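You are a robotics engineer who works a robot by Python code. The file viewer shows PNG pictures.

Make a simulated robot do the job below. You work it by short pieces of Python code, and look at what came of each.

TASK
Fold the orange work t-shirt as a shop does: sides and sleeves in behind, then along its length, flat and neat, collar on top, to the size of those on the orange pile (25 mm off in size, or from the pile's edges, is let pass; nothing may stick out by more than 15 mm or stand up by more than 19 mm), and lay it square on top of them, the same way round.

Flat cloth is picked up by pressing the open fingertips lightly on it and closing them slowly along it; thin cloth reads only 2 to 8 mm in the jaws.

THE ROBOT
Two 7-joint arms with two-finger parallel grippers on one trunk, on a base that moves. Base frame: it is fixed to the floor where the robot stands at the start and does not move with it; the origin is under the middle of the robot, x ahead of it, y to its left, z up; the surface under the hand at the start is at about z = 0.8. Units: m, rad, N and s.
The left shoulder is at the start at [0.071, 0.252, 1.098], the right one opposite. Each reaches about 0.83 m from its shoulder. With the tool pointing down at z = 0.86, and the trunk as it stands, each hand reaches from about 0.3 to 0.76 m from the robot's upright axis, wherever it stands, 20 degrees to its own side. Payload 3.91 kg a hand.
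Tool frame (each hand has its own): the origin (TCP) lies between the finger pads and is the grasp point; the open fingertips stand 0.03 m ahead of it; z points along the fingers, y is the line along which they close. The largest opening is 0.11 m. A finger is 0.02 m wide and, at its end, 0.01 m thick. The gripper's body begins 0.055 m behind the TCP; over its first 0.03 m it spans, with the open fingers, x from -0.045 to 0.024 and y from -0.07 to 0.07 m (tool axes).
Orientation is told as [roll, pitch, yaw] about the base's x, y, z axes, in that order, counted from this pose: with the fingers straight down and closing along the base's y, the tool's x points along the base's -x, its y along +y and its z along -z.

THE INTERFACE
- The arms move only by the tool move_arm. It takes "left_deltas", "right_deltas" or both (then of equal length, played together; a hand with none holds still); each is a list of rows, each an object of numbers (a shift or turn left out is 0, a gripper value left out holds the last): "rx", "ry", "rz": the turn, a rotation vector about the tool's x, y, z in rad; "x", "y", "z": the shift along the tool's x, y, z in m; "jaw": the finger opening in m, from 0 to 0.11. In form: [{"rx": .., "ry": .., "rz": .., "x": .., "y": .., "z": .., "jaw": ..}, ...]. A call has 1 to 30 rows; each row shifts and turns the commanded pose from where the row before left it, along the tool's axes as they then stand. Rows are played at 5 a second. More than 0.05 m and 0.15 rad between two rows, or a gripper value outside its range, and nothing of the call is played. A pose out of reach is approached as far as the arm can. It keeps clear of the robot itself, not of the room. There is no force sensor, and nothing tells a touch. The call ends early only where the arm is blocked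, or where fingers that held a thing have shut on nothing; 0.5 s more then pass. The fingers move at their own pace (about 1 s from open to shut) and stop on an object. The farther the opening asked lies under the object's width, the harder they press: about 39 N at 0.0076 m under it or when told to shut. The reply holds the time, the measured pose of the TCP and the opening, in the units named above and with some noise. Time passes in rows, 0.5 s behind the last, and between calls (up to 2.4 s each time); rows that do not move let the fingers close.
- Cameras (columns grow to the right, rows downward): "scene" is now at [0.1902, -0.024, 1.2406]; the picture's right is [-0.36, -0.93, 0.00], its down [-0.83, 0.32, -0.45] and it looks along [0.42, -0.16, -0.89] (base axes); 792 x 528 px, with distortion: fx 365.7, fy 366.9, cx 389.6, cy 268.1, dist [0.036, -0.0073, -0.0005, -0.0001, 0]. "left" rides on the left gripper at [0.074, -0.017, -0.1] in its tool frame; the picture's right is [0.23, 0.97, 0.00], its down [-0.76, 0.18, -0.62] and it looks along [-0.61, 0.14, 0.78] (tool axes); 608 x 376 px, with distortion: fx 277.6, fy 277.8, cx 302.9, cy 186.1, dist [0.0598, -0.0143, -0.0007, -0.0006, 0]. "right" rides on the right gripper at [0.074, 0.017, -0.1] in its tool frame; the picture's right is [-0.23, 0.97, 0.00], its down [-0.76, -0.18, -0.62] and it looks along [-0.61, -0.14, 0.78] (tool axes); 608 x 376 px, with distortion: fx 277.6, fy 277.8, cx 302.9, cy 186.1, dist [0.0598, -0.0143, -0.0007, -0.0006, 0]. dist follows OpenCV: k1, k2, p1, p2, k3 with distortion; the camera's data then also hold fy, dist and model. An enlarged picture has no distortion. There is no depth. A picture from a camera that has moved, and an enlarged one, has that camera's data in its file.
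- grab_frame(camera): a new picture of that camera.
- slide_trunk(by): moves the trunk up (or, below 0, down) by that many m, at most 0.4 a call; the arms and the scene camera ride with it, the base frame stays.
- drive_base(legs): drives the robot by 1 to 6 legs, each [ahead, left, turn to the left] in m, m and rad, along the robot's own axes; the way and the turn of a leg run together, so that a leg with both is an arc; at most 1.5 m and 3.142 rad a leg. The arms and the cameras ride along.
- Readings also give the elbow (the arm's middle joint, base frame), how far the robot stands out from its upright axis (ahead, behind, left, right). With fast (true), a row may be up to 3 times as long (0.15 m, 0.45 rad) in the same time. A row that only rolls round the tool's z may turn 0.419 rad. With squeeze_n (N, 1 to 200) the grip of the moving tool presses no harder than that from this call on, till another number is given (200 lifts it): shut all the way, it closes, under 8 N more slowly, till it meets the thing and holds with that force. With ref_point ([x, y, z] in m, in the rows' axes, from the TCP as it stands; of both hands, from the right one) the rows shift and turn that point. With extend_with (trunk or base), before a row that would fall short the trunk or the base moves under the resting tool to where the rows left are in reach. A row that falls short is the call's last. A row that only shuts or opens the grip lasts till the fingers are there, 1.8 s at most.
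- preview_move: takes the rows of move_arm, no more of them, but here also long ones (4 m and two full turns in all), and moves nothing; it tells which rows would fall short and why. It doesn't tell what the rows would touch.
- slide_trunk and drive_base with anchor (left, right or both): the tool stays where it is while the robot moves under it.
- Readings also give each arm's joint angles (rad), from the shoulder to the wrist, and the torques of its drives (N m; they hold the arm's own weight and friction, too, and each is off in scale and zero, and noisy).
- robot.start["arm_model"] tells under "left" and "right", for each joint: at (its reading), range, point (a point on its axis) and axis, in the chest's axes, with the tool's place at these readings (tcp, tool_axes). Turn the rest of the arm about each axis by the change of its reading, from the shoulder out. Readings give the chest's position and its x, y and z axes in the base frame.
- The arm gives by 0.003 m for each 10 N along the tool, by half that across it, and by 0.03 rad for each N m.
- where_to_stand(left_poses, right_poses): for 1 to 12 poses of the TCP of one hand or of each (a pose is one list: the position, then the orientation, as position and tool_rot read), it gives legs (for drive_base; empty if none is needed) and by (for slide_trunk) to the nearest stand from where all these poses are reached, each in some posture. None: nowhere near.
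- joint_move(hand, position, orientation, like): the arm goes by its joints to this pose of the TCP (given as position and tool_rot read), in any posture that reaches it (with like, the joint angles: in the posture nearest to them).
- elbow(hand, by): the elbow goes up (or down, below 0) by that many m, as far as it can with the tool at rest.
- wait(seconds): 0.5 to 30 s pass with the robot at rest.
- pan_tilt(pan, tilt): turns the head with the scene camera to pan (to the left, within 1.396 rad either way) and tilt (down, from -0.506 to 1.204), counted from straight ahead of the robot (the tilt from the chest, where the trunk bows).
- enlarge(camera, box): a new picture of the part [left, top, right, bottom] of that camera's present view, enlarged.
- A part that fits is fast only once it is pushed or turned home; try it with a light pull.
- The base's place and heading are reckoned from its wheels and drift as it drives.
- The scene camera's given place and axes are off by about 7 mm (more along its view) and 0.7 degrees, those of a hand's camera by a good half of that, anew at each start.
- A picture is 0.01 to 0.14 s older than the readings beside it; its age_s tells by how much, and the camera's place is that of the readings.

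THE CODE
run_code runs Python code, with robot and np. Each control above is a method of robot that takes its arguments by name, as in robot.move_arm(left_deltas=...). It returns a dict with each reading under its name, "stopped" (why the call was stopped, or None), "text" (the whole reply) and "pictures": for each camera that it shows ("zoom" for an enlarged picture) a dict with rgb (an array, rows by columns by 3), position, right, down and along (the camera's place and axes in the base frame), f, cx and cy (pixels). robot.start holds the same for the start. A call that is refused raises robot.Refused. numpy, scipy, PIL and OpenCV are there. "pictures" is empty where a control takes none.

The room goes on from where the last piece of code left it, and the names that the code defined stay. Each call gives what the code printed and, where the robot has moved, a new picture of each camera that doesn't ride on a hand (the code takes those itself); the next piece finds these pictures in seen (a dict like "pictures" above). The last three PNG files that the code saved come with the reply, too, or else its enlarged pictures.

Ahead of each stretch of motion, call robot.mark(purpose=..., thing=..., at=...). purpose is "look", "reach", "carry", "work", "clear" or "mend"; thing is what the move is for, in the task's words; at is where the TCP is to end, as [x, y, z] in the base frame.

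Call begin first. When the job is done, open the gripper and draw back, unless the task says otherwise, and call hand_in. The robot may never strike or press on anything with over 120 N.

Request:
begin()

```text
The code runs in /workdir/runs/start0.
time: 0.0
left_position: [0.4984, 0.1017, 1.1128]
left_tool_rot: [-0.005, 0.002, -0.005]
left_width: 0.11
left_joint angles: [2.618, 0.436, -1.679, 1.562, -1.093, 1.686, -2.016]
left_joint torques: [19.19, -0.38, 3.87, -2.72, 0.02, -0.06, 0.17]
left_elbow: [0.3452, 0.365, 1.253]
right_position: [0.4064, -0.3173, 1.1285]
right_tool_rot: [-0.002, -0.009, 0.007]
right_width: 0.11
right_joint angles: [0.255, 2.262, 0.627, 1.967, 2.276, -1.532, 0.691]
right_joint torques: [12.04, 8.12, 5.14, -3.26, -0.02, 0.06, -0.01]
right_elbow: [0.154, -0.497, 1.3091]
trunk travel left (down, up): [-0.362, 0.152]
robot x, y, heading: [-0.0011, 0.0002, 0.004]
stands out: [0.55, 0.3, 0.44, 0.58]
chest position: [0.054, 0.0002, 1.1081]
chest axes: [[0.8668, 0.0, -0.4986], [0.0, 1.0, 0.0], [0.4986, 0.0, 0.8668]]
head pan, tilt: [-0.368, 1.105]
at 0 s; pictures: scene
```

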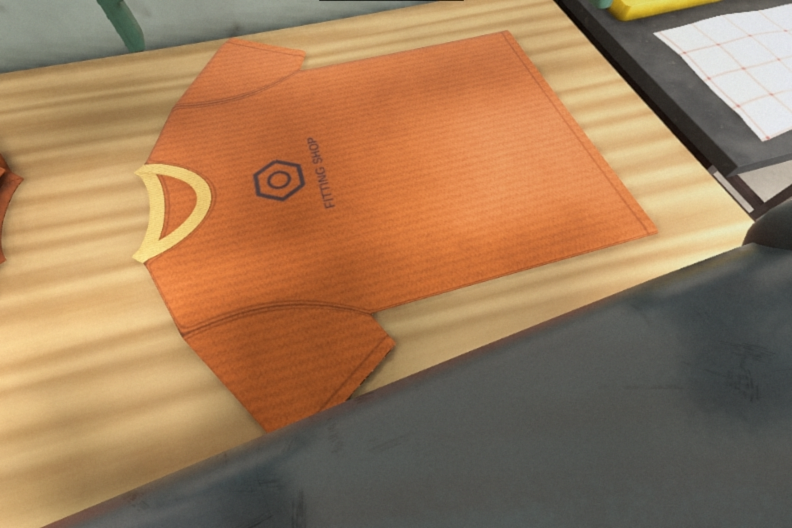

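```python
from PIL import Image
print(robot.start.keys())
print({k:v for k,v in robot.start.items() if k not in('pictures','text')})
for c in ['scene','left','right']:
    r=robot.grab_frame(camera=c)
    p=r['pictures'][c]
    print(c,{k:v for k,v in p.items() if k!='rgb'})
    Image.fromarray(p['rgb']).save(f'{c}.png')
```

```text
dict_keys(['stopped', 'text', 'time', 'left_position', 'left_tool_rot', 'left_width', 'left_joint angles', 'left_joint torques', 'left_elbow', 'right_position', 'right_tool_rot', 'right_width', 'right_joint angles', 'right_joint torques', 'right_elbow', 'trunk travel left (down, up)', 'robot x, y, heading', 'stands out', 'chest position', 'chest axes', 'head pan, tilt', 'pictures', 'arm_model'])
{'stopped': None, 'time': 0.0, 'left_position': [0.4984, 0.1017, 1.1128], 'left_tool_rot': [-0.005, 0.002, -0.005], 'left_width': 0.11, 'left_joint angles': [2.618, 0.436, -1.679, 1.562, -1.093, 1.686, -2.016], 'left_joint torques': [19.19, -0.38, 3.87, -2.72, 0.02, -0.06, 0.17], 'left_elbow': [0.3452, 0.365, 1.253], 'right_position': [0.4064, -0.3173, 1.1285], 'right_tool_rot': [-0.002, -0.009, 0.007], 'right_width': 0.11, 'right_joint angles': [0.255, 2.262, 0.627, 1.967, 2.276, -1.532, 0.691], 'right_joint torques': [12.04, 8.12, 5.14, -3.26, -0.02, 0.06, -0.01], 'right_elbow': [0.154, -0.497, 1.3091], 'trunk travel left (down, up)': [-0.362, 0.152], 'robot x, y, heading': [-0.0011, 0.0002, 0.004], 'stands out': [0.55, 0.3, 0.44, 0.58], 'chest position': [0.054, 0.0002, 1.1081], 'chest axes': [[0.8668, 0.0, -0.4986], [0.0, 1.0, 0.0], [0.4986, 0.0, 0.8668]], 'head pan, tilt': [-0.368, 1.105], 'arm_model': {'left': {'at': [2.6173, 0.43581, -1.6797, 1.56242, -1.09345, 1.68651, -2.01673], 'range': [[-1.15192, 2.96706], [-0.40143, 2.56563], [-2.56563,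 2.56563], [0.03491, 2.51327], [-2.86234, 2.86234], [-2.00713, 2.00713], [-3.00197, 3.00197]], 'point': [[0.02, 0.182, 0.0], [0.02, 0.252, 0.0], [0.0653, 0.2942, 0.0783], [0.1802, 0.3655, 0.2704], [0.224, 0.2901, 0.3249], [0.2883, 0.1026, 0.3908], [0.3157, 0.1023, 0.3431]], 'axis': [[0.0, -1.0, 0.0], [-0.8657, 0.0, 0.5006], [-0.4538, -0.4222, -0.7847], [0.8376, 0.0986, -0.5374], [-0.3081, 0.8975, -0.3155], [0.7856, 0.427, 0.4477], [-0.4974, 0.0056, 0.8675]], 'slides': [False, False, False, False, False, False, False], 'tcp': [0.3828, 0.1016, 0.226], 'tool_axes': [[-0.8675, 0.0047, -0.4975], [0.0069, 1.0, -0.0025], [0.4974, -0.0056, -0.8675]]}, 'right': {'at': [0.25412, 2.26177, 0.62605, 1.96681, 2.27573, -1.5324, 0.69063], 'range': [[-1.15192, 2.96706], [-0.40143, 2.56563], [-2.56563, 2.56563], [0.03491, 2.51327], [-2.86234, 2.86234], [-2.00713, 2.00713], [-3.00197, 3.00197]], 'point': [[0.02, -0.182, 0.0], [0.02, -0.252, 0.0], [0.004, -0.3289, 0.0616], [-0.0132, -0.4973, 0.2245], [0.0571, -0.4512, 0.2837], [0.1993, -0.3171, 0.3575], [0.2271, -0.3172, 0.31]], 'axis': [[0.0, -1.0, 0.0], [-0.9679, 0.0, -0.2514], [-0.1602, -0.7706, 0.6169], [-0.7241, 0.5165, 0.4571], [0.6807, 0.6418, 0.3532], [0.5537, -0.7665, 0.3255], [0.5054, -0.0014, -0.8629]], 'slides': [False, False, False, False, False, False, False], 'tcp': [0.2953, -0.3174, 0.1935], 'tool_axes': [[-0.8628, -0.0068, -0.5054], [-0.0051, 1.0, -0.0046], [0.5054, -0.0014, -0.8629]]}}}
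scene {'position': array([ 0.1902, -0.024 ,  1.2406]), 'right': array([-0.3607, -0.9327,  0.    ]), 'down': array([-0.833 ,  0.3222, -0.4498]), 'along': array([ 0.4196, -0.1623, -0.8931]), 'f': 365.7, 'cx': 389.6, 'cy': 268.1, 'fy': 366.9, 'dist': array([ 0.036 , -0.0073, -0.0005, -0.0001,  0.    ]), 'model': 'radial', 'age_s': 0.095}
left {'position': array([0.4234, 0.0844, 1.2125]), 'right': array([-0.224 ,  0.9746, -0.0058]), 'down': array([0.7622, 0.1788, 0.6222]), 'along': array([ 0.6074,  0.135 , -0.7828]), 'f': 277.6, 'cx': 302.9, 'cy': 186.1, 'fy': 277.8, 'dist': array([ 0.0598, -0.0143, -0.0007, -0.0006,  0.    ]), 'model': 'radial', 'age_s': 0.095}
right {'position': array([ 0.331 , -0.3006,  1.2267]), 'right': array([2.194e-01, 9.757e-01, 5.000e-04]), 'down': array([ 0.7573, -0.1707,  0.6304]), 'along': array([ 0.6152, -0.1379, -0.7763]), 'f': 277.6, 'cx': 302.9, 'cy': 186.1, 'fy': 277.8, 'dist': array([ 0.0598, -0.0143, -0.0007, -0.0006,  0.    ]), 'model': 'radial', 'age_s': 0.073}
at 0 s; pictures: scene.png, left.png, right.png
```

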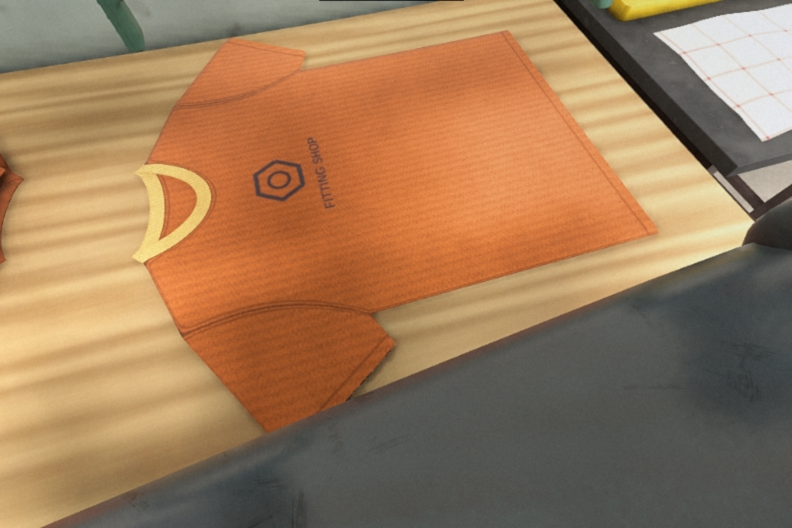

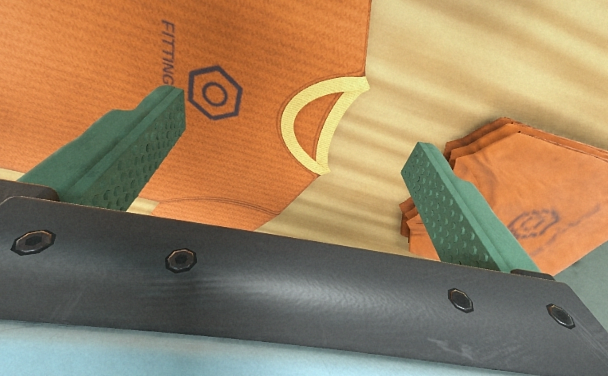

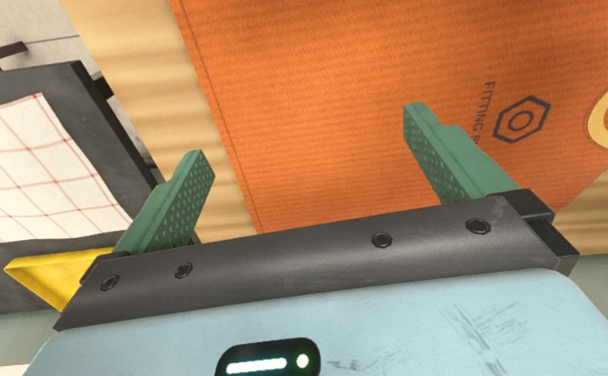

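```python
import cv2, pickle
P0={c:robot.grab_frame(camera=c)['pictures'][c] for c in ['scene','left','right']}
robot.mark(purpose="look",thing="orange pile",at=[0.4984,0.1017,1.1128])
r=robot.pan_tilt(pan=0.6,tilt=1.0)
print(r['text'])
P1=robot.grab_frame(camera='scene')['pictures']['scene']
```

```text
time: 1.6
left_position: [0.4984, 0.1017, 1.1128]
left_tool_rot: [-0.005, 0.002, -0.005]
left_width: 0.11
left_joint angles: [2.618, 0.436, -1.679, 1.562, -1.093, 1.686, -2.016]
left_joint torques: [19.11, -0.25, 4.13, -2.75, -0.08, -0.08, 0.16]
left_elbow: [0.3452, 0.365, 1.253]
right_position: [0.4064, -0.3173, 1.1285]
right_tool_rot: [-0.002, -0.007, 0.007]
right_width: 0.11
right_joint angles: [0.255, 2.262, 0.627, 1.967, 2.276, -1.532, 0.691]
right_joint torques: [11.93, 8.24, 5.16, -3.2, -0.03, 0.09, 0.01]
right_elbow: [0.154, -0.497, 1.3091]
trunk travel left (down, up): [-0.362, 0.152]
robot x, y, heading: [-0.0011, 0.0002, 0.004]
stands out: [0.55, 0.3, 0.44, 0.58]
chest position: [0.054, 0.0002, 1.1081]
chest axes: [[0.8668, 0.0, -0.4986], [0.0, 1.0, 0.0], [0.4986, 0.0, 0.8668]]
head pan, tilt: [0.602, 0.998]
at 2 s; pictures: scene
```

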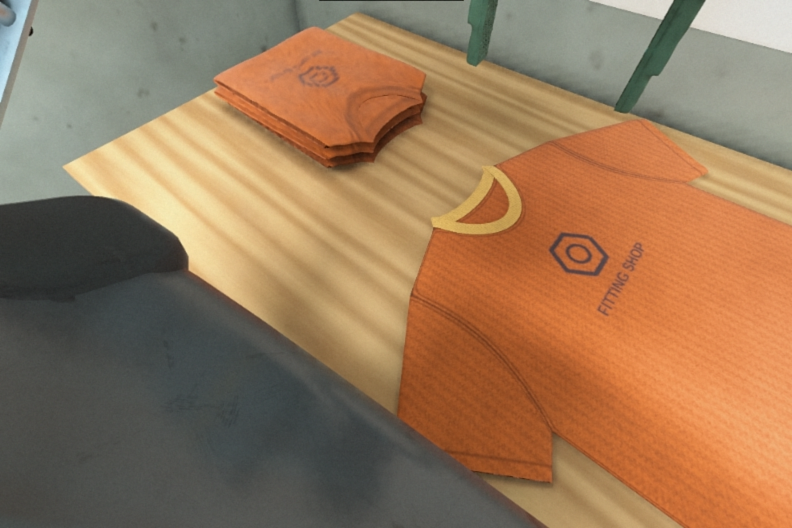

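```python
def Kof(p): return np.array([[p['f'],0,p['cx']],[0,p.get('fy',p['f']),p['cy']],[0,0,1.]])
def Dof(p): return np.array(p.get('dist',np.zeros(5)),float)
def Rof(p):
    R=np.array([p['right'],p['down'],p['along']],float)
    u,s,v=np.linalg.svd(R); return u@v
def ray(p,uv):
    n=cv2.undistortPoints(np.array([[uv]],float),Kof(p),Dof(p))[0,0]
    d=Rof(p).T@np.array([n[0],n[1],1]); return d/np.linalg.norm(d)
def onz(p,uv,z=0.8):
    d=ray(p,uv); o=np.array(p['position']); return o+d*(z-o[2])/d[2]
def proj(p,X):
    X=np.atleast_2d(np.array(X,float)); Xc=(X-p['position'])@Rof(p).T
    z=Xc[:,2]; x=Xc[:,0]/np.maximum(z,1e-6); y=Xc[:,1]/np.maximum(z,1e-6)
    k1,k2,p1,p2,k3=Dof(p); r2=x*x+y*y; g=1+k1*r2+k2*r2**2+k3*r2**3
    xd=x*g+2*p1*x*y+p2*(r2+2*x*x); yd=y*g+p1*(r2+2*y*y)+2*p2*x*y
    K=Kof(p); uv=np.stack([K[0,0]*xd+K[0,2],K[1,1]*yd+K[1,2]],1)
    uv[(z<0.02)|(r2>2.6)]=-1e4
    return uv
def tri(obs):
    A=np.zeros((3,3));b=np.zeros(3)
    for p,uv in obs:
        d=ray(p,uv);M=np.eye(3)-np.outer(d,d);A+=M;b+=M@p['position']
    X=np.linalg.solve(A,b)
    return X,[np.round(proj(p,X)[0]-uv,1) for p,uv in obs]
def topdown(p,z=0.8,xr=(0.1,1.0),yr=(-0.7,0.8),s=800,grid=0.1,name=None):
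    H=int((xr[1]-xr[0])*s);W=int((yr[1]-yr[0])*s)
    xs=xr[1]-np.arange(H)/s; ys=yr[1]-np.arange(W)/s
    X,Y=np.meshgrid(xs,ys,indexing='ij')
    uv=proj(p,np.stack([X.ravel(),Y.ravel(),np.full(X.size,z)],1)).astype(np.float32).reshape(H,W,2)
    im=cv2.remap(p['rgb'],uv[...,0],uv[...,1],cv2.INTER_CUBIC)
    im=np.ascontiguousarray(im)
    if grid:
        ov=im.copy()
        for x in np.arange(np.ceil(xr[0]/grid-1e-6)*grid,xr[1],grid):
            v=int(round((xr[1]-x)*s));cv2.line(ov,(0,v),(W,v),(0,255,255),1);cv2.putText(im,f'{x:.2f}',(2,v-2),0,0.4,(255,255,255),1);cv2.putText(ov,f'{x:.2f}',(2,v-2),0,0.4,(255,255,255),1)
        for y in np.arange(np.ceil(yr[0]/grid-1e-6)*grid,yr[1],grid):
            u=int(round((yr[1]-y)*s));cv2.line(ov,(u,0),(u,H),(0,255,255),1);cv2.putText(im,f'{y:.2f}',(u+2,12),0,0.4,(255,255,255),1);cv2.putText(ov,f'{y:.2f}',(u+2,12),0,0.4,(255,255,255),1)
        im=cv2.addWeighted(im,0.7,ov,0.3,0)
    if name: Image.fromarray(im).save(name)
    return im
topdown(P0['scene'],name='t0.png');topdown(P1,name='t1.png')
z=robot.enlarge(camera='scene',box=[200,10,450,180])['pictures']['zoom'];Zp=z
Image.fromarray(z['rgb']).save('z.png');print(z['rgb'].shape,{k:v for k,v in z.items() if k!='rgb'})
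```

```text
(524, 792, 3) {'position': array([0.1893, 0.042 , 1.248 ]), 'right': array([ 0.5658, -0.8246,  0.    ]), 'down': array([-0.6933, -0.4757, -0.5413]), 'along': array([ 0.4464,  0.3063, -0.8408]), 'f': 1153.0, 'cx': 596.6, 'cy': 797.2, 'age_s': 0.077}
at 2 s; pictures: t0.png, t1.png, z.png
```

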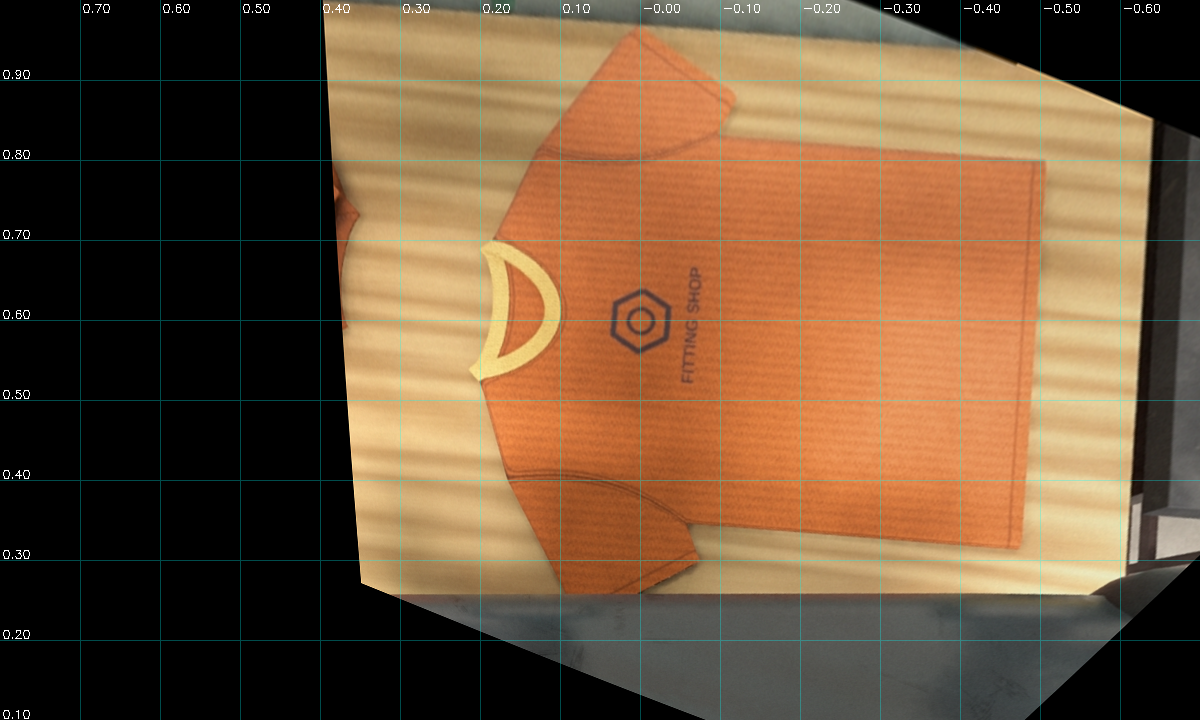

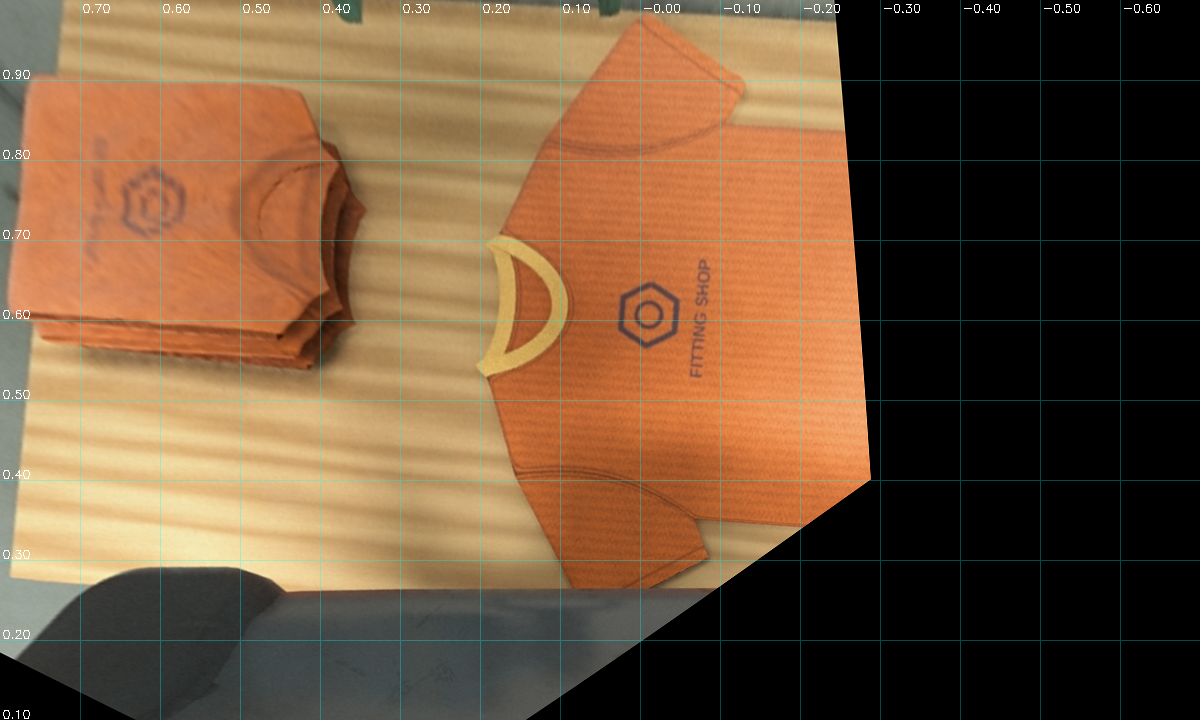

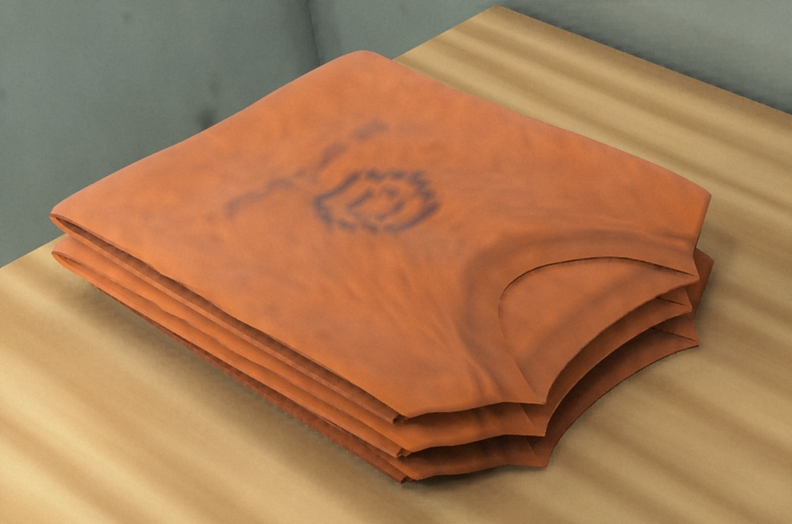

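```python
import time,os
print(os.cpu_count())
def zoom(cam,box,name):
    z=robot.enlarge(camera=cam,box=box)['pictures']['zoom']
    Image.fromarray(z['rgb']).save(name); return z
Za=zoom('scene',[400,140,580,260],'a.png')
Zb=zoom('scene',[400,380,600,510],'b.png')
Zc=zoom('left',[380,100,608,290],'c.png')
```

```text
2
at 2 s; pictures: a.png, b.png, c.png
```

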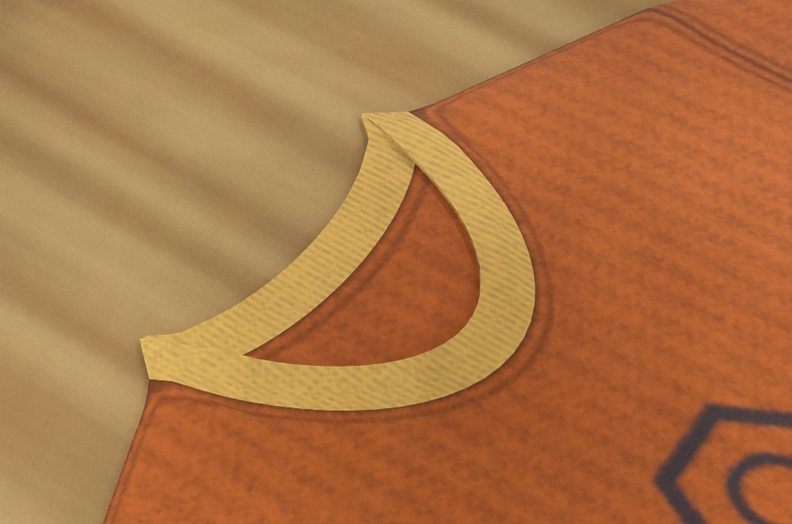

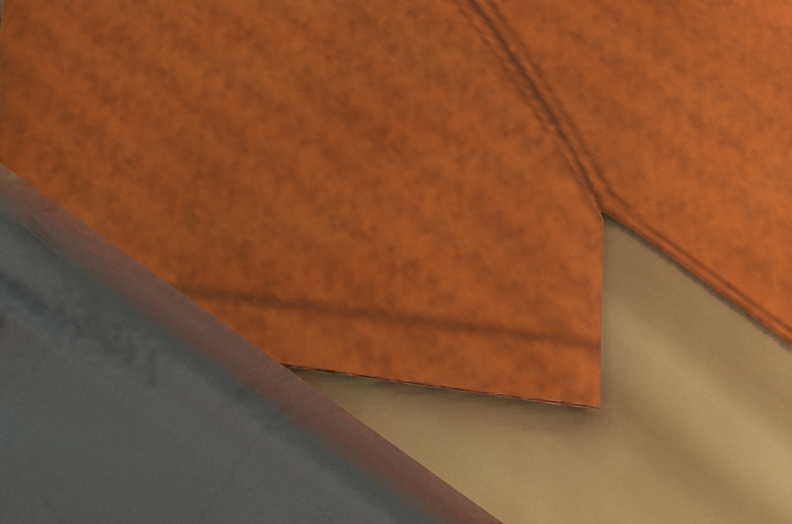

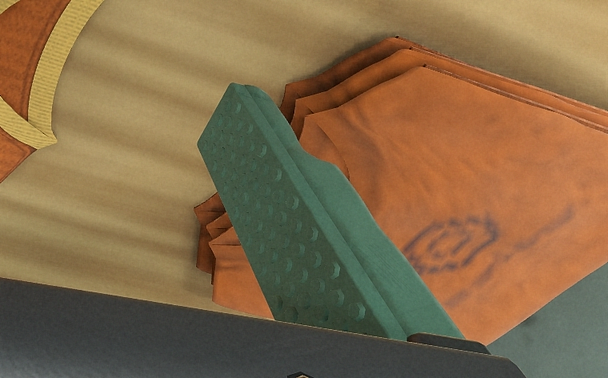

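```python
def crop(p,box,s,name=None):
    im=Image.fromarray(p['rgb']).crop(box).resize(((box[2]-box[0])*s,(box[3]-box[1])*s),Image.BICUBIC)
    if name: im.save(name)
    return im
L0=P0['left'];R0=P0['right'];S0=P0['scene']
print('collar near',tri([(S0,(133,258.5)),(Za,(140,339)),(L0,(369.5,87))]))
print('collar far',tri([(S0,(134,172)),(Za,(362,114)),(Zc,(57,142))]))
print('logo',tri([(S0,(278.5,180)),(P1,(579,254)),(L0,(214.5,92.5)),(R0,(521.5,120))]))
for nm,a,b in [('top near shoulder',(407,417),(421,66)),('mid near sh',(408,452),(410,49)),('bot near sh',(410,481),(398,37)),('top collar near',(545,403),(305,117)),('mid collar near',(545,435),(296,99)),('bot collar near',(547,467),(286,85)),('top collar far',(698,279),(209,243)),('bot collar far',(698,345),(193,208))]:
    print(nm,tri([(Zp,a),(Zc,b)]))
topdown(L0,name='a.png');topdown(R0,name='b.png')
topdown(Zp,z=0.85,xr=(0.45,0.95),yr=(0.25,0.8),s=1400,grid=0.05,name='c.png')
```

```text
collar near (array([0.53853787, 0.20815865, 0.80163712]), [array([ 2.7, -3.8]), array([-14.4,  -0.1]), array([ 0.2, -1.2])])
collar far (array([0.70009366, 0.19811587, 0.79470244]), [array([ 3. , -2.9]), array([-11.6,  -3.2]), array([ 1. , -2.4])])
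logo (array([ 0.59943109, -0.00758824,  0.80705582]), [array([ 3.4, -5.2]), array([-2.5, -1.1]), array([1.9, 1.7]), array([ 0.4, -4.8])])
top near shoulder (array([0.53910836, 0.40621754, 0.8542107 ]), [array([-7.6, -9.9]), array([-8.8, -4.3])])
mid near sh (array([0.53541541, 0.40670642, 0.83421821]), [array([ -8.4, -10.5]), array([-9.4, -4.4])])
bot near sh (array([0.53506647, 0.40907412, 0.81347799]), [array([ -8.7, -10.5]), array([-9.5, -4.3])])
top collar near (array([0.60497845, 0.36546548, 0.83673114]), [array([-6.1, -7.1]), array([-6.1, -2.9])])
mid collar near (array([0.59957134, 0.36221168, 0.81982092]), [array([-5.8, -6.4]), array([-5.6, -2.5])])
bot collar near (array([0.5990776 , 0.36195247, 0.79790957]), [array([-6.3, -6.7]), array([-6. , -2.6])])
top collar far (array([0.76161117, 0.36285811, 0.82720353]), [array([-4.9, -5.9]), array([-4.3, -2.5])])
bot collar far (array([0.75433234, 0.35454895, 0.78744309]), [array([-4.2, -4.3]), array([-3.5, -1.7])])
at 2 s; pictures: a.png, b.png, c.png
```

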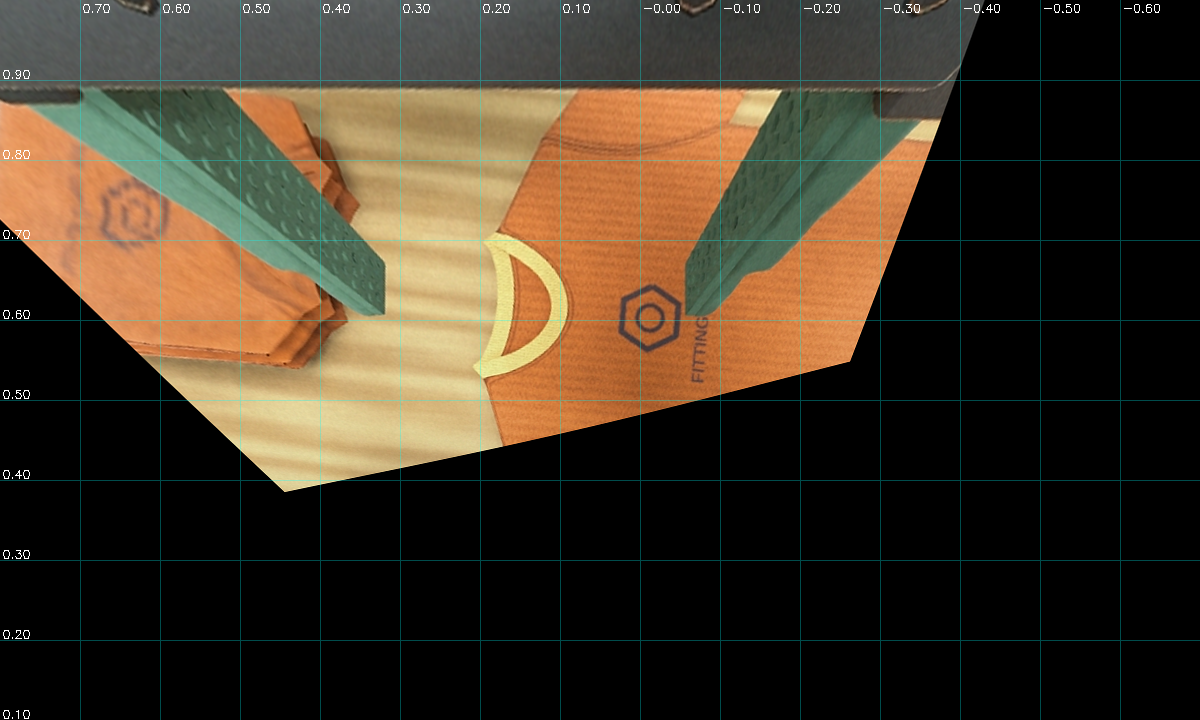

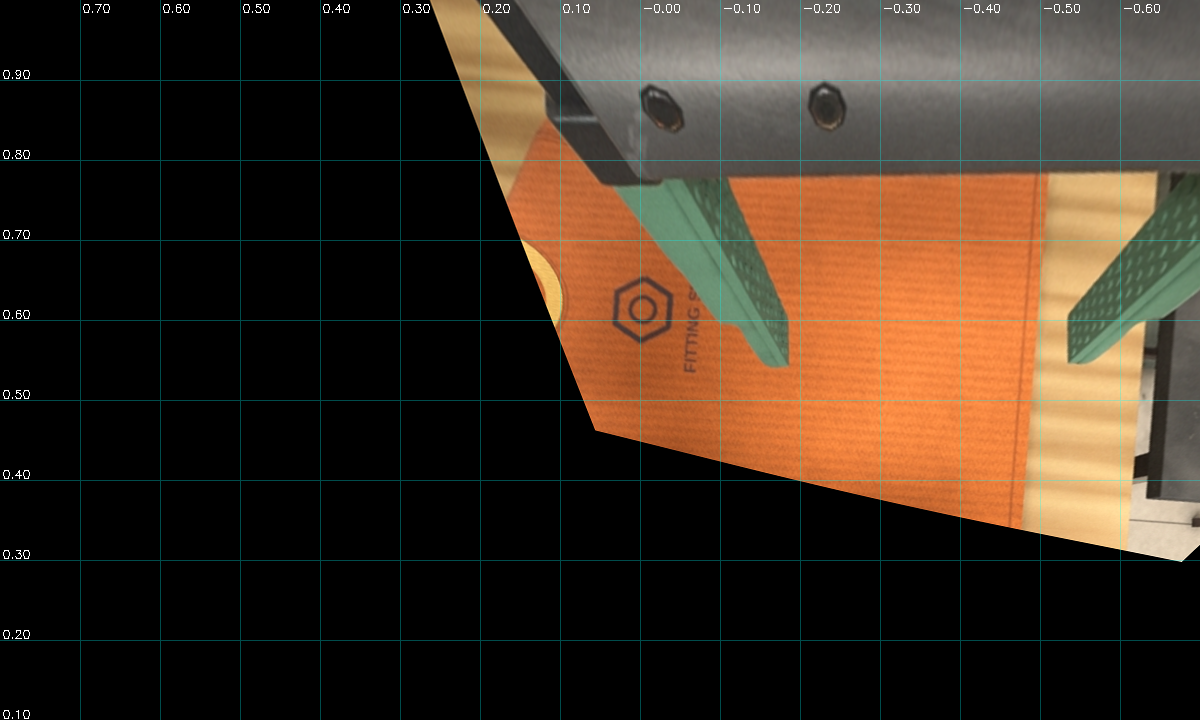

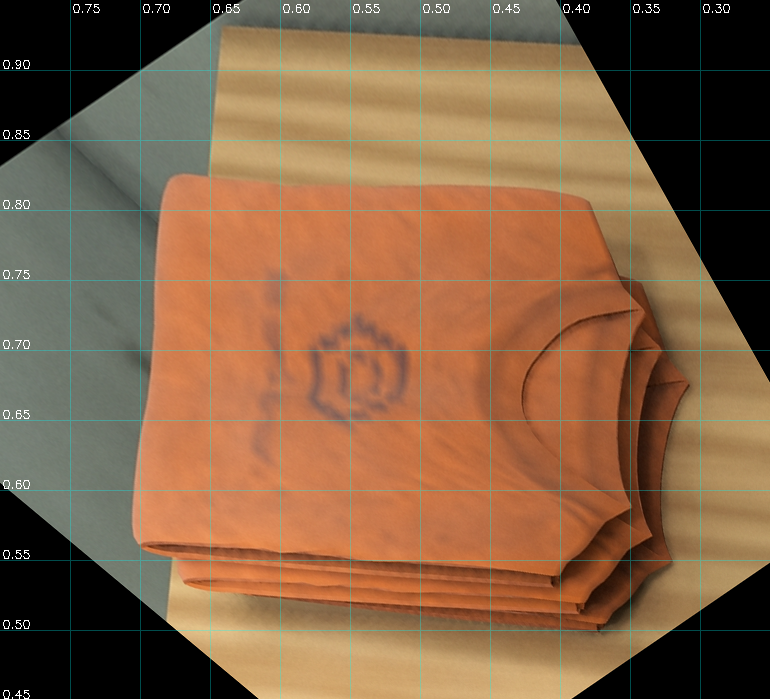

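```python
from scipy.spatial.transform import Rotation as Rot
import shutil
print(shutil.which('gcc'),shutil.which('cc'))
h=np.pi/2
def wts(L=None,R=None):
    kw={}
    if L: kw['left_poses']=L
    if R: kw['right_poses']=R
    try:
        r=robot.where_to_stand(**kw); print(r['text'])
    except robot.Refused as e: print('refused',e)
wts([[0.755,0.15,0.83,0,0,-h]],[[0.70,-0.48,0.83,0,0,h]])
wts([[0.80,0.7,0.89,0,0,0]],[[0.56,0.7,0.89,0,0,0]])
wts([[0.56,0.7,0.89,0,0,0]],[[0.80,0.7,0.89,0,0,0]])
wts([[0.85,0.25,0.83,0,0,-h]])
wts([[0.95,0.25,0.83,0,0,-h]])
wts([[0.6,0.25,0.4,0,0,-h]])
r=robot.preview_move(left_deltas=[{'x':-0.255,'y':0.05,'z':0.283,'rz':h}]);print(r['text'])
r=robot.preview_move(right_deltas=[{'x':-0.295,'y':-0.16,'z':0.298,'rz':-h}]);print(r['text'])
```

```text
None None
legs: [[0.15, -0.075, 0.0]]
by: 0.0
legs: None
by: None
legs: None
by: None
legs: [[0.225, 0.075, 0.0], [0.0, 0.0, -0.262]]
by: 0.1
legs: None
by: None
legs: []
by: -0.3
left hand would fall short: row 1 (row 1: joint 7 at its end (1 is at the shoulder); short by 0.208 m and 0.855 rad; no clear posture reaches the last pose from here; it does with the base 0.1 m ahead and 0.0 to the left; with extend_with the robot looks for a place from which the rows are in reach)
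right hand would fall short: row 1 (row 1: joint 1, 2 at its end (1 is at the shoulder); short by 0.05 m and 0.175 rad; the last pose is in reach with the trunk moved by -0.2 m; with extend_with the robot looks for a place from which the rows are in reach)
at 2 s; pictures: scene
```

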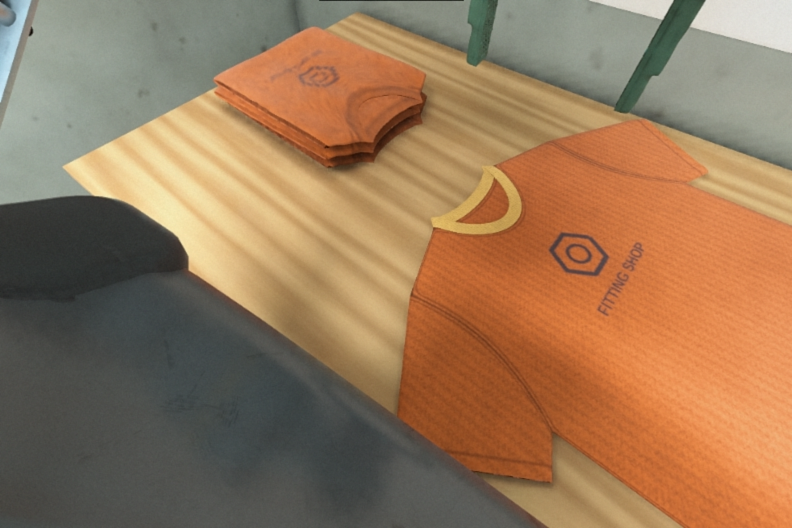

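```python
AM=robot.start['arm_model']
R0T=np.diag([-1.,1,-1])
def rpy2R(rpy): return Rot.from_euler('xyz',rpy).as_matrix()@R0T
def R2rpy(R): return Rot.from_matrix(R@R0T).as_euler('xyz')
def rodr(a,t):
    K=np.array([[0,-a[2],a[1]],[a[2],0,-a[0]],[-a[1],a[0],0]]);return np.eye(3)+np.sin(t)*K+(1-np.cos(t))*K@K
MM={h_:dict(at=np.array(AM[h_]['at']),pt=np.array(AM[h_]['point']),ax=np.array([np.array(a)/np.linalg.norm(a) for a in AM[h_]['axis']]),tcp=np.array(AM[h_]['tcp']),R=np.array(AM[h_]['tool_axes']).T,rng=np.array(AM[h_]['range'])) for h_ in ('left','right')}
def fk(hand,q,chest):
    m=MM[hand];cp,cR=chest;R=cR.copy();t=cp.copy();pts=[];axs=[]
    for i in range(7):
        pts.append(R@m['pt'][i]+t);axs.append(R@m['ax'][i])
        Ri=rodr(m['ax'][i],q[i]-m['at'][i]);t=t+R@(m['pt'][i]-Ri@m['pt'][i]);R=R@Ri
    p=R@m['tcp']+t;pts=np.array(pts);axs=np.array(axs)
    J=np.vstack([np.cross(axs,p-pts).T,axs.T])
    return p,R@m['R'],J,pts
def chest_of(r): return np.array(r['chest position']),np.array(r['chest axes']).T
st=robot.start
for h_ in ('left','right'):
    p,R,J,pts=fk(h_,st[h_+'_joint angles'],chest_of(st));print(p,R2rpy(R));print(np.round(pts,3),np.linalg.norm(pts[3]-pts[1]),np.linalg.norm(pts[5]-pts[3]))
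for x in (0.8,0.84,0.88,0.9,0.92):
    print(x,end=' ');wts([[x,0.25,0.83,0,0,-h]],[[x,-0.25,0.83,0,0,h]])
for y in (0.0,0.2,0.4,0.55):
    print('y',y);wts([[0.80,y,0.89,0,0,0]],[[0.56,y,0.89,0,0,0]])
```

```text
[0.49852454 0.10165053 1.11371299] [-0.00709165  0.00047999 -0.00382729]
[[0.071 0.182 1.098]
 [0.071 0.252 1.098]
 [0.15  0.294 1.143]
 [0.345 0.366 1.253]
 [0.41  0.29  1.278]
 [0.499 0.103 1.304]
 [0.499 0.103 1.249]] 0.3341510704038609 0.30870166529289517
[ 0.40641941 -0.31687138  1.12909508] [-0.00113119 -0.00950906  0.00717275]
[[ 0.071 -0.182  1.098]
 [ 0.071 -0.252  1.098]
 [ 0.088 -0.329  1.16 ]
 [ 0.154 -0.497  1.309]
 [ 0.245 -0.451  1.326]
 [ 0.405 -0.317  1.319]
 [ 0.405 -0.317  1.264]] 0.3341731674980976 0.30872931116246394
0.8 legs: [[0.225, 0.075, 0.0]]
by: 0.1
0.84 legs: [[0.225, 0.075, 0.0]]
by: 0.1
0.88 legs: None
by: None
0.9 legs: None
by: None
0.92 legs: None
by: None
y 0.0
legs: [[0.15, -0.075, 0.0], [0.0, 0.0, -0.262]]
by: 0.0
y 0.2
legs: [[0.225, 0.15, 0.0], [0.0, 0.0, -0.262]]
by: 0.1
y 0.4
legs: [[0.225, 0.3, 0.0], [0.0, 0.0, -0.262]]
by: 0.1
y 0.55
legs: [[0.225, 0.45, 0.0], [0.0, 0.0, -0.262]]
by: 0.1
at 2 s; pictures: scene
```

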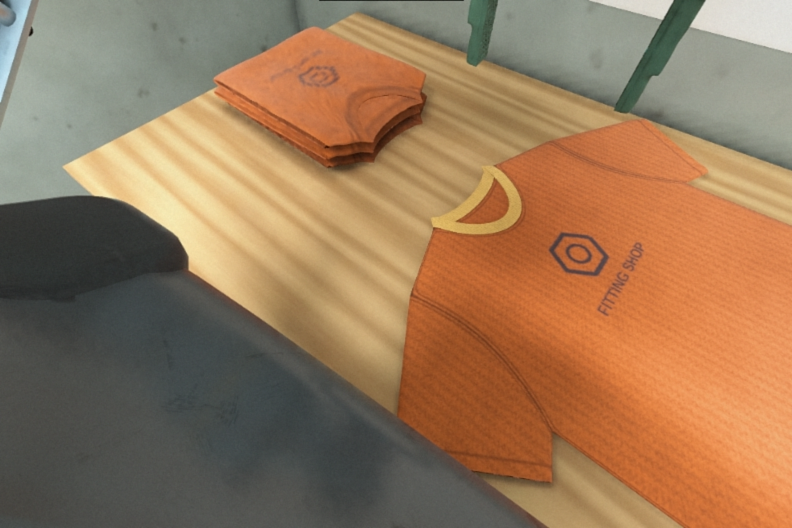

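```python
from scipy.optimize import least_squares
xr=(0.2,1.0);yr=(-0.7,0.8);s=800
def td2w(u,v,z=0.8): return np.array([xr[1]-v/s,yr[1]-u/s,z])
def w2td(X): return np.array([(yr[1]-X[1])*s,(xr[1]-X[0])*s])
views={'S0':S0,'P1':P1,'L0':L0,'R0':R0};camof={'S0':'scene','P1':'scene','L0':'left','R0':'right'}
TD={k:cv2.cvtColor(topdown(p,xr=xr,yr=yr,s=s,grid=0),cv2.COLOR_RGB2LAB).astype(np.float32) for k,p in views.items()}
def hp(im): 
    g=cv2.GaussianBlur(im,(0,0),1.2); return g-cv2.GaussianBlur(im,(0,0),8)
TH={k:hp(v) for k,v in TD.items()}
feats={'collarN':((0.535,0.205),['P1','L0']),'collarF':((0.695,0.19),['P1','L0']),'collarV':((0.61,0.11),['P1','L0','R0']),'logo':((0.6,0.0),['P1','L0','R0']),
'textN':((0.54,-0.06),['P1','L0','R0']),'textF':((0.65,-0.068),['P1']),'shN':((0.405,0.165),['P1']),'shF':((0.815,0.125),['P1','L0']),'pitF':((0.83,-0.1),['P1','L0']),
'pitN':((0.345,-0.06),['P1']),'cuffN':((0.30,-0.072),['P1']),'cuffF':((0.88,-0.118),['P1']),'tipF':((0.955,0.0),['P1'])}
obs={}
for n,(xy,vs) in feats.items():
    u,v=np.round(w2td(xy)).astype(int);r=16 if n!='logo' else 30
    T=TH['S0'][v-r:v+r+1,u-r:u+r+1];o=[('S0',proj(S0,td2w(u,v))[0])]
    for k in vs:
        m=18;v0=max(v-r-m,0);W=TH[k][v0:v+r+m+1,u-r-m:u+r+m+1]
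        c=cv2.matchTemplate(W,T,cv2.TM_CCOEFF_NORMED);j,i=np.unravel_index(c.argmax(),c.shape)
        if 0<j<c.shape[0]-1 and 0<i<c.shape[1]-1:
            di=0.5*(c[j,i-1]-c[j,i+1])/(c[j,i-1]-2*c[j,i]+c[j,i+1]);dj=0.5*(c[j-1,i]-c[j+1,i])/(c[j-1,i]-2*c[j,i]+c[j+1,i])
            uu=u-m+i+di;vv=v0+r+j+dj
            print(n,k,round(c.max(),2),np.round([uu-u,vv-v],1),end=' | ')
            if c.max()>0.6:o.append((k,proj(views[k],td2w(uu,vv))[0]))
    obs[n]=o;print()
```

```text
collarN P1 0.98 [ 7.2 -3.8] | collarN L0 0.97 [ 4.2 -2.3] | 
collarF P1 0.97 [ 6.7 -5.7] | collarF L0 0.96 [ 4.2 -7.4] | 
collarV P1 0.99 [ 7.2 -5. ] | collarV L0 0.99 [ 6.8 -4. ] | collarV R0 0.65 [ 1.6 -8.8] | 
logo P1 0.99 [ 8.  -6.2] | logo L0 0.94 [ 9.1 -3.1] | logo R0 0.98 [  2.  -11.5] | 
textN P1 0.97 [ 8.5 -5.9] | textN L0 0.96 [10.2 -1.1] | textN R0 0.97 [  2.5 -10.9] | 
textF P1 0.97 [ 8.6 -7.6] | 
shN P1 0.98 [ 7.9 -3.3] | 
shF P1 0.97 [ 6.6 -8.3] | shF L0 0.94 [  5.3 -10.9] | 
pitF P1 0.96 [  8.9 -11.6] | pitF L0 0.86 [ 10.6 -11.1] | 
pitN P1 0.97 [ 8.6 -3.9] | 
cuffN P1 0.94 [ 8.9 -4.2] | 
cuffF P1 0.97 [  9.6 -12.7] | 
tipF P1 0.95 [  7.4 -13.5] |
at 2 s; pictures: none, as the robot has not moved
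```

```python
CAL={c:np.zeros(6) for c in('scene','left','right')}
def corr(p,cam,cal=None,extra=None):
    e=(CAL if cal is None else cal)[cam].copy()
    if extra is not None:e=e+extra
    R=Rof(p);q=dict(p);q['position']=np.array(p['position'])+R.T@e[:3]
    Rn=(R.T@Rot.from_rotvec(e[3:]).as_matrix()).T
    q['right'],q['down'],q['along']=Rn;return q
views.update(Zp=Zp,Zc=Zc);camof.update(Zp='scene',Zc='left')
obs['collarV']=[o for o in obs['collarV'] if o[0]!='R0']
pile_obs={'tns':((407,417),(421,66)),'mns':((408,452),(410,49)),'bns':((410,481),(398,37)),'tcn':((545,403),(305,117)),'mcn':((545,435),(296,99)),'bcn':((547,467),(286,85)),'tcf':((698,279),(209,243)),'bcf':((698,345),(193,208))}
# hem line and far side line seen by S0 and R0
def unpack(x): return {'scene':x[0:6],'left':x[6:12],'right':x[12:18]},x[18:21]
def planept(p,uv,pl):
    X=onz(p,uv,pl[0])
    for _ in range(2): X=onz(p,uv,pl[0]+pl[1]*(X[0]-0.6)+pl[2]*X[1])
    return X
def res(x):
    cal,pl=unpack(x);V={k:corr(p,camof[k],cal) for k,p in views.items()};r=[]
    for n,o in obs.items():
        Xs=np.array([planept(V[k],uv,pl) for k,uv in o]);r+=list(((Xs-Xs.mean(0))[:,:2]/0.0007).ravel())
    for n,(a,b) in pile_obs.items():
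        X,e=tri([(V['Zp'],a),(V['Zc'],b)]);r+=list((proj(V['Zp'],X)[0]-a)/2.5)+list((proj(V['Zc'],X)[0]-b)/2)
    r+=list(cal['scene']/[.004,.004,.007,.008,.008,.008])
    for c in('left','right'):r+=list(cal[c]/[.0035,.0035,.0045,.007,.007,.007])
    r+=[(pl[0]-0.803)/0.01,pl[1]/0.003,pl[2]/0.003]
    return np.array(r)
x0=np.zeros(21);x0[18]=0.803
so=least_squares(res,x0,x_scale=0.005);cal,pl=unpack(so.x);CAL=cal
print(so.cost*2,len(so.fun),{k:np.round(v,4) for k,v in cal.items()},pl, np.sqrt(np.diag(np.linalg.inv(so.jac.T@so.jac)))[18])
V={k:corr(p,camof[k]) for k,p in views.items()}
for n,(a,b) in pile_obs.items(): X,e=tri([(V['Zp'],a),(V['Zc'],b)]);print(n,np.round(X,3),e)
topdown(V['S0'],z=pl[0],xr=(0.2,1.0),yr=(-0.65,0.35),s=1200,grid=0.05,name='a.png')
```

```text
28.71794617212804 123 {'scene': array([ 0.0007, -0.004 , -0.0005,  0.0134, -0.0039,  0.0087]), 'left': array([ 0.0044,  0.0011,  0.008 , -0.0095, -0.0066, -0.0007]), 'right': array([ 0.0022, -0.001 , -0.0037,  0.0025,  0.0046,  0.0031])} [ 8.12893420e-01 -3.37000365e-04  1.39808020e-03] 0.004785627119251377
tns [0.546 0.407 0.861] [array([-0.7, -0.8]), array([-0.8, -0.4])]
mns [0.543 0.408 0.84 ] [array([-1.6, -1.8]), array([-1.8, -0.7])]
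bns [0.543 0.411 0.819] [array([-1.9, -2.1]), array([-2.1, -0.9])]
tcn [0.608 0.363 0.848] [array([-0.2, -0.2]), array([-0.2, -0.1])]
mcn [0.603 0.361 0.831] [array([0.1, 0.1]), array([0.1, 0.1])]
bcn [0.603 0.361 0.808] [array([-0.5, -0.4]), array([-0.4, -0.2])]
tcf [0.753 0.354 0.847] [array([-0.2, -0.2]), array([-0.2, -0.1])]
bcf [0.747 0.348 0.808] [array([0.5, 0.5]), array([0.4, 0.2])]
at 2 s; pictures: a.png
```

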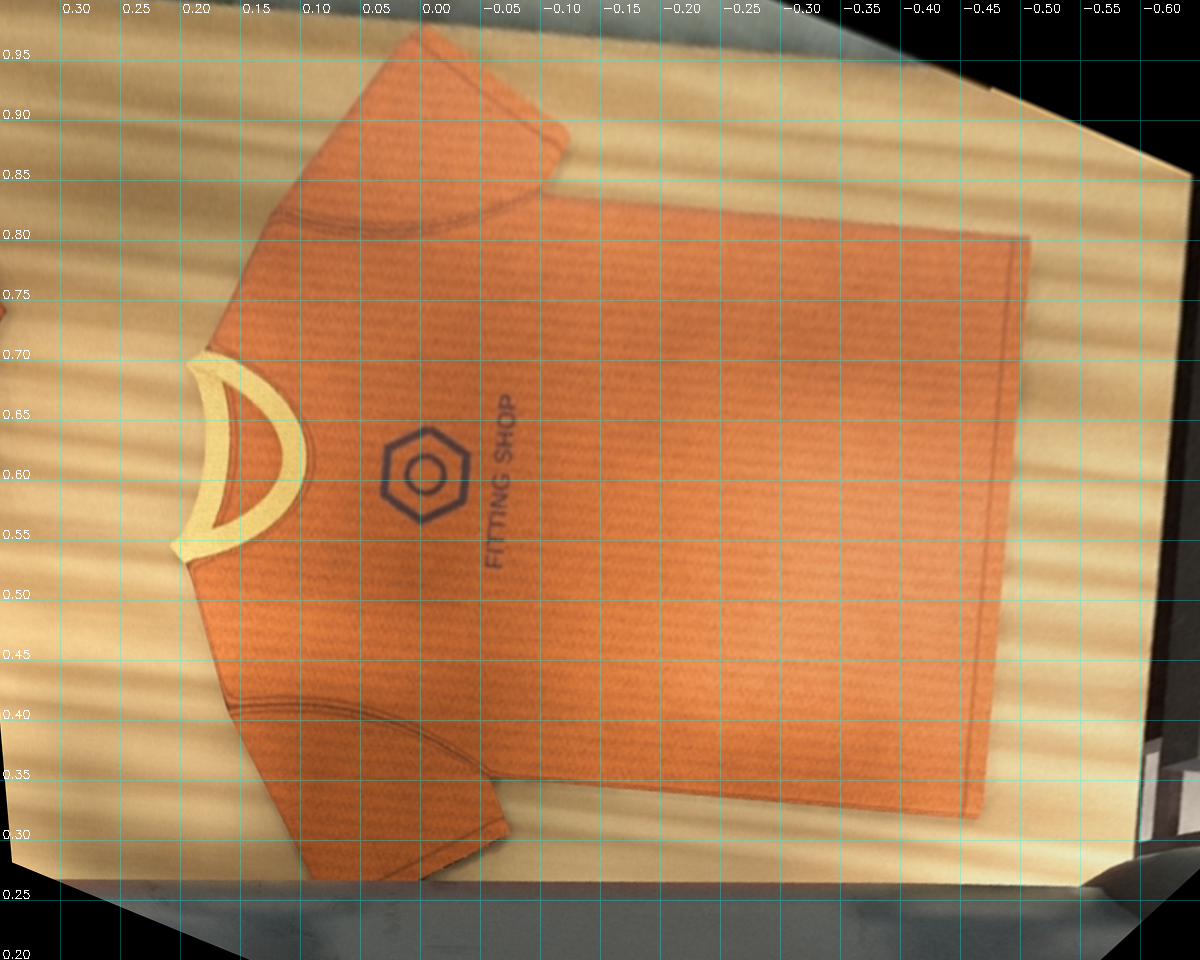

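```python
topdown(V['Zp'],z=0.862,xr=(0.48,0.9),yr=(0.28,0.76),s=1800,grid=0.05,name='a.png')
for n,uv in {'fold near top':(52,215),'fold near 2':(52,256),'far fold corner':(365,50),'far shoulder':(711,195),'near sh':(407,417),'tcn':(545,403),'tcf':(698,279),'logo':(378,201)}.items():
    print(n,[np.round(onz(V['Zp'],uv,z)[:2],3) for z in (0.835,0.85,0.86,0.87)])
print('logo',tri([(V['Zp'],(378,201)),(V['Zc'],(450,244))]))
for n,uv in {'table far left':(356,13),'table near left':(63,168)}.items(): print(n,onz(V['P1'],uv,0.808))
```

```text
fold near top [array([0.598, 0.753]), array([0.583, 0.728]), array([0.574, 0.711]), array([0.564, 0.694])]
fold near 2 [array([0.566, 0.717]), array([0.553, 0.693]), array([0.544, 0.676]), array([0.535, 0.66 ])]
far fold corner [array([0.885, 0.73 ]), array([0.86 , 0.705]), array([0.843, 0.689]), array([0.826, 0.672])]
far shoulder [array([0.855, 0.406]), array([0.831, 0.393]), array([0.815, 0.384]), array([0.799, 0.375])]
near sh [array([0.569, 0.43 ]), array([0.556, 0.416]), array([0.546, 0.407]), array([0.537, 0.397])]
tcn [array([0.621, 0.373]), array([0.606, 0.361]), array([0.595, 0.353]), array([0.585, 0.345])]
tcf [array([0.77 , 0.364]), array([0.749, 0.352]), array([0.735, 0.344]), array([0.721, 0.337])]
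logo [array([0.729, 0.585]), array([0.709, 0.566]), array([0.696, 0.553]), array([0.683, 0.54 ])]
logo (array([0.69027523, 0.54653271, 0.86437014]), [array([0.3, 0.6]), array([0.4, 0.3])])
table far left [1.04482314 0.73226372 0.808     ]
table near left [0.28886317 0.79843945 0.808     ]
at 2 s; pictures: a.png
```

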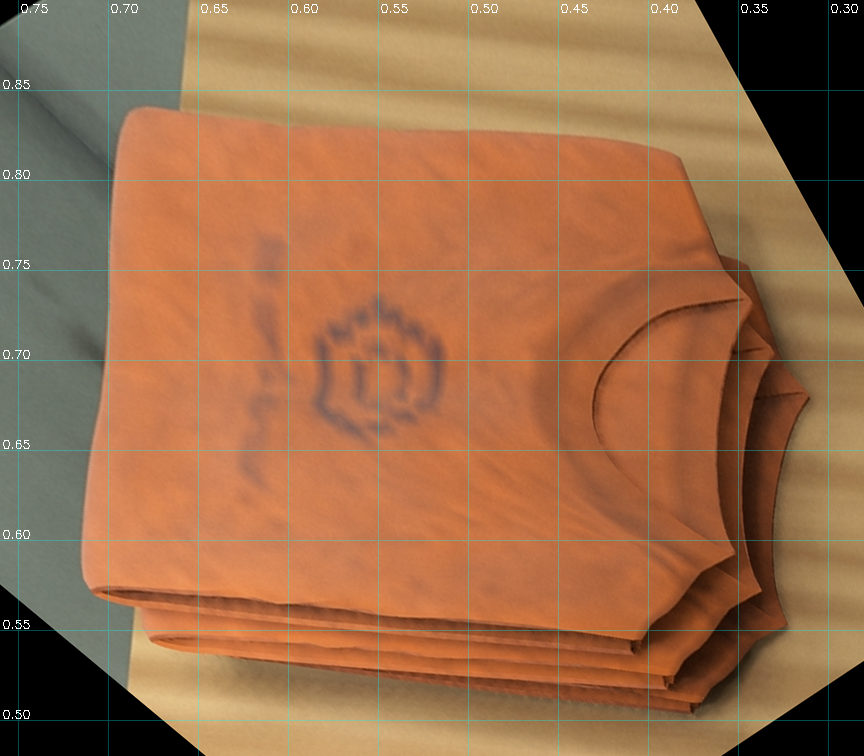

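```python
TH0=-0.0863
ea=np.array([np.cos(TH0),np.sin(TH0),0]);eb=np.array([-np.sin(TH0),np.cos(TH0),0]);ez=np.array([0,0,1.])
def W(A,B,z): return A*ea+B*eb+z*ez
def T(X): X=np.array(X);return np.array([X@ea,X@eb,X[2]])
def show(r,tq=False):
    global ST
    ST=r
    print('t',r['time'],'stopped',r['stopped'],'base',r['robot x, y, heading'],'chest',r['chest position'],r['chest axes'][0])
    for h_ in('left','right'):
        print(' ',h_,'ABz',np.round(T(r[h_+'_position']),4),'rot',r[h_+'_tool_rot'],'w',r[h_+'_width'],'q',r[h_+'_joint angles'],('tq',r[h_+'_joint torques']) if tq else '')
robot.mark(purpose="reach",thing="orange work t-shirt",at=list(W(0.739,0.202,0.84)))
r=robot.slide_trunk(by=0.1);show(r);print(r['trunk travel left (down, up)'],r['stands out'])
```

```text
t 3.4 stopped None base [-0.001, 0.0002, 0.004] chest [0.0235, -0.0, 1.2123] [0.9471, 0.0001, -0.3209]
  left ABz [0.4895 0.1443 1.211 ] rot [-0.003, 0.005, -0.005] w 0.11 q [2.124, 0.375, -1.302, 1.442, -1.388, 1.941, -2.016] 
  right ABz [ 0.4339 -0.2814  1.2272] rot [0.0, -0.004, 0.009] w 0.11 q [0.009, 2.353, 0.564, 1.878, 2.304, -1.457, 0.607] 
[-0.462, 0.052] [0.55, 0.28, 0.42, 0.56]
at 3 s; pictures: scene
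```

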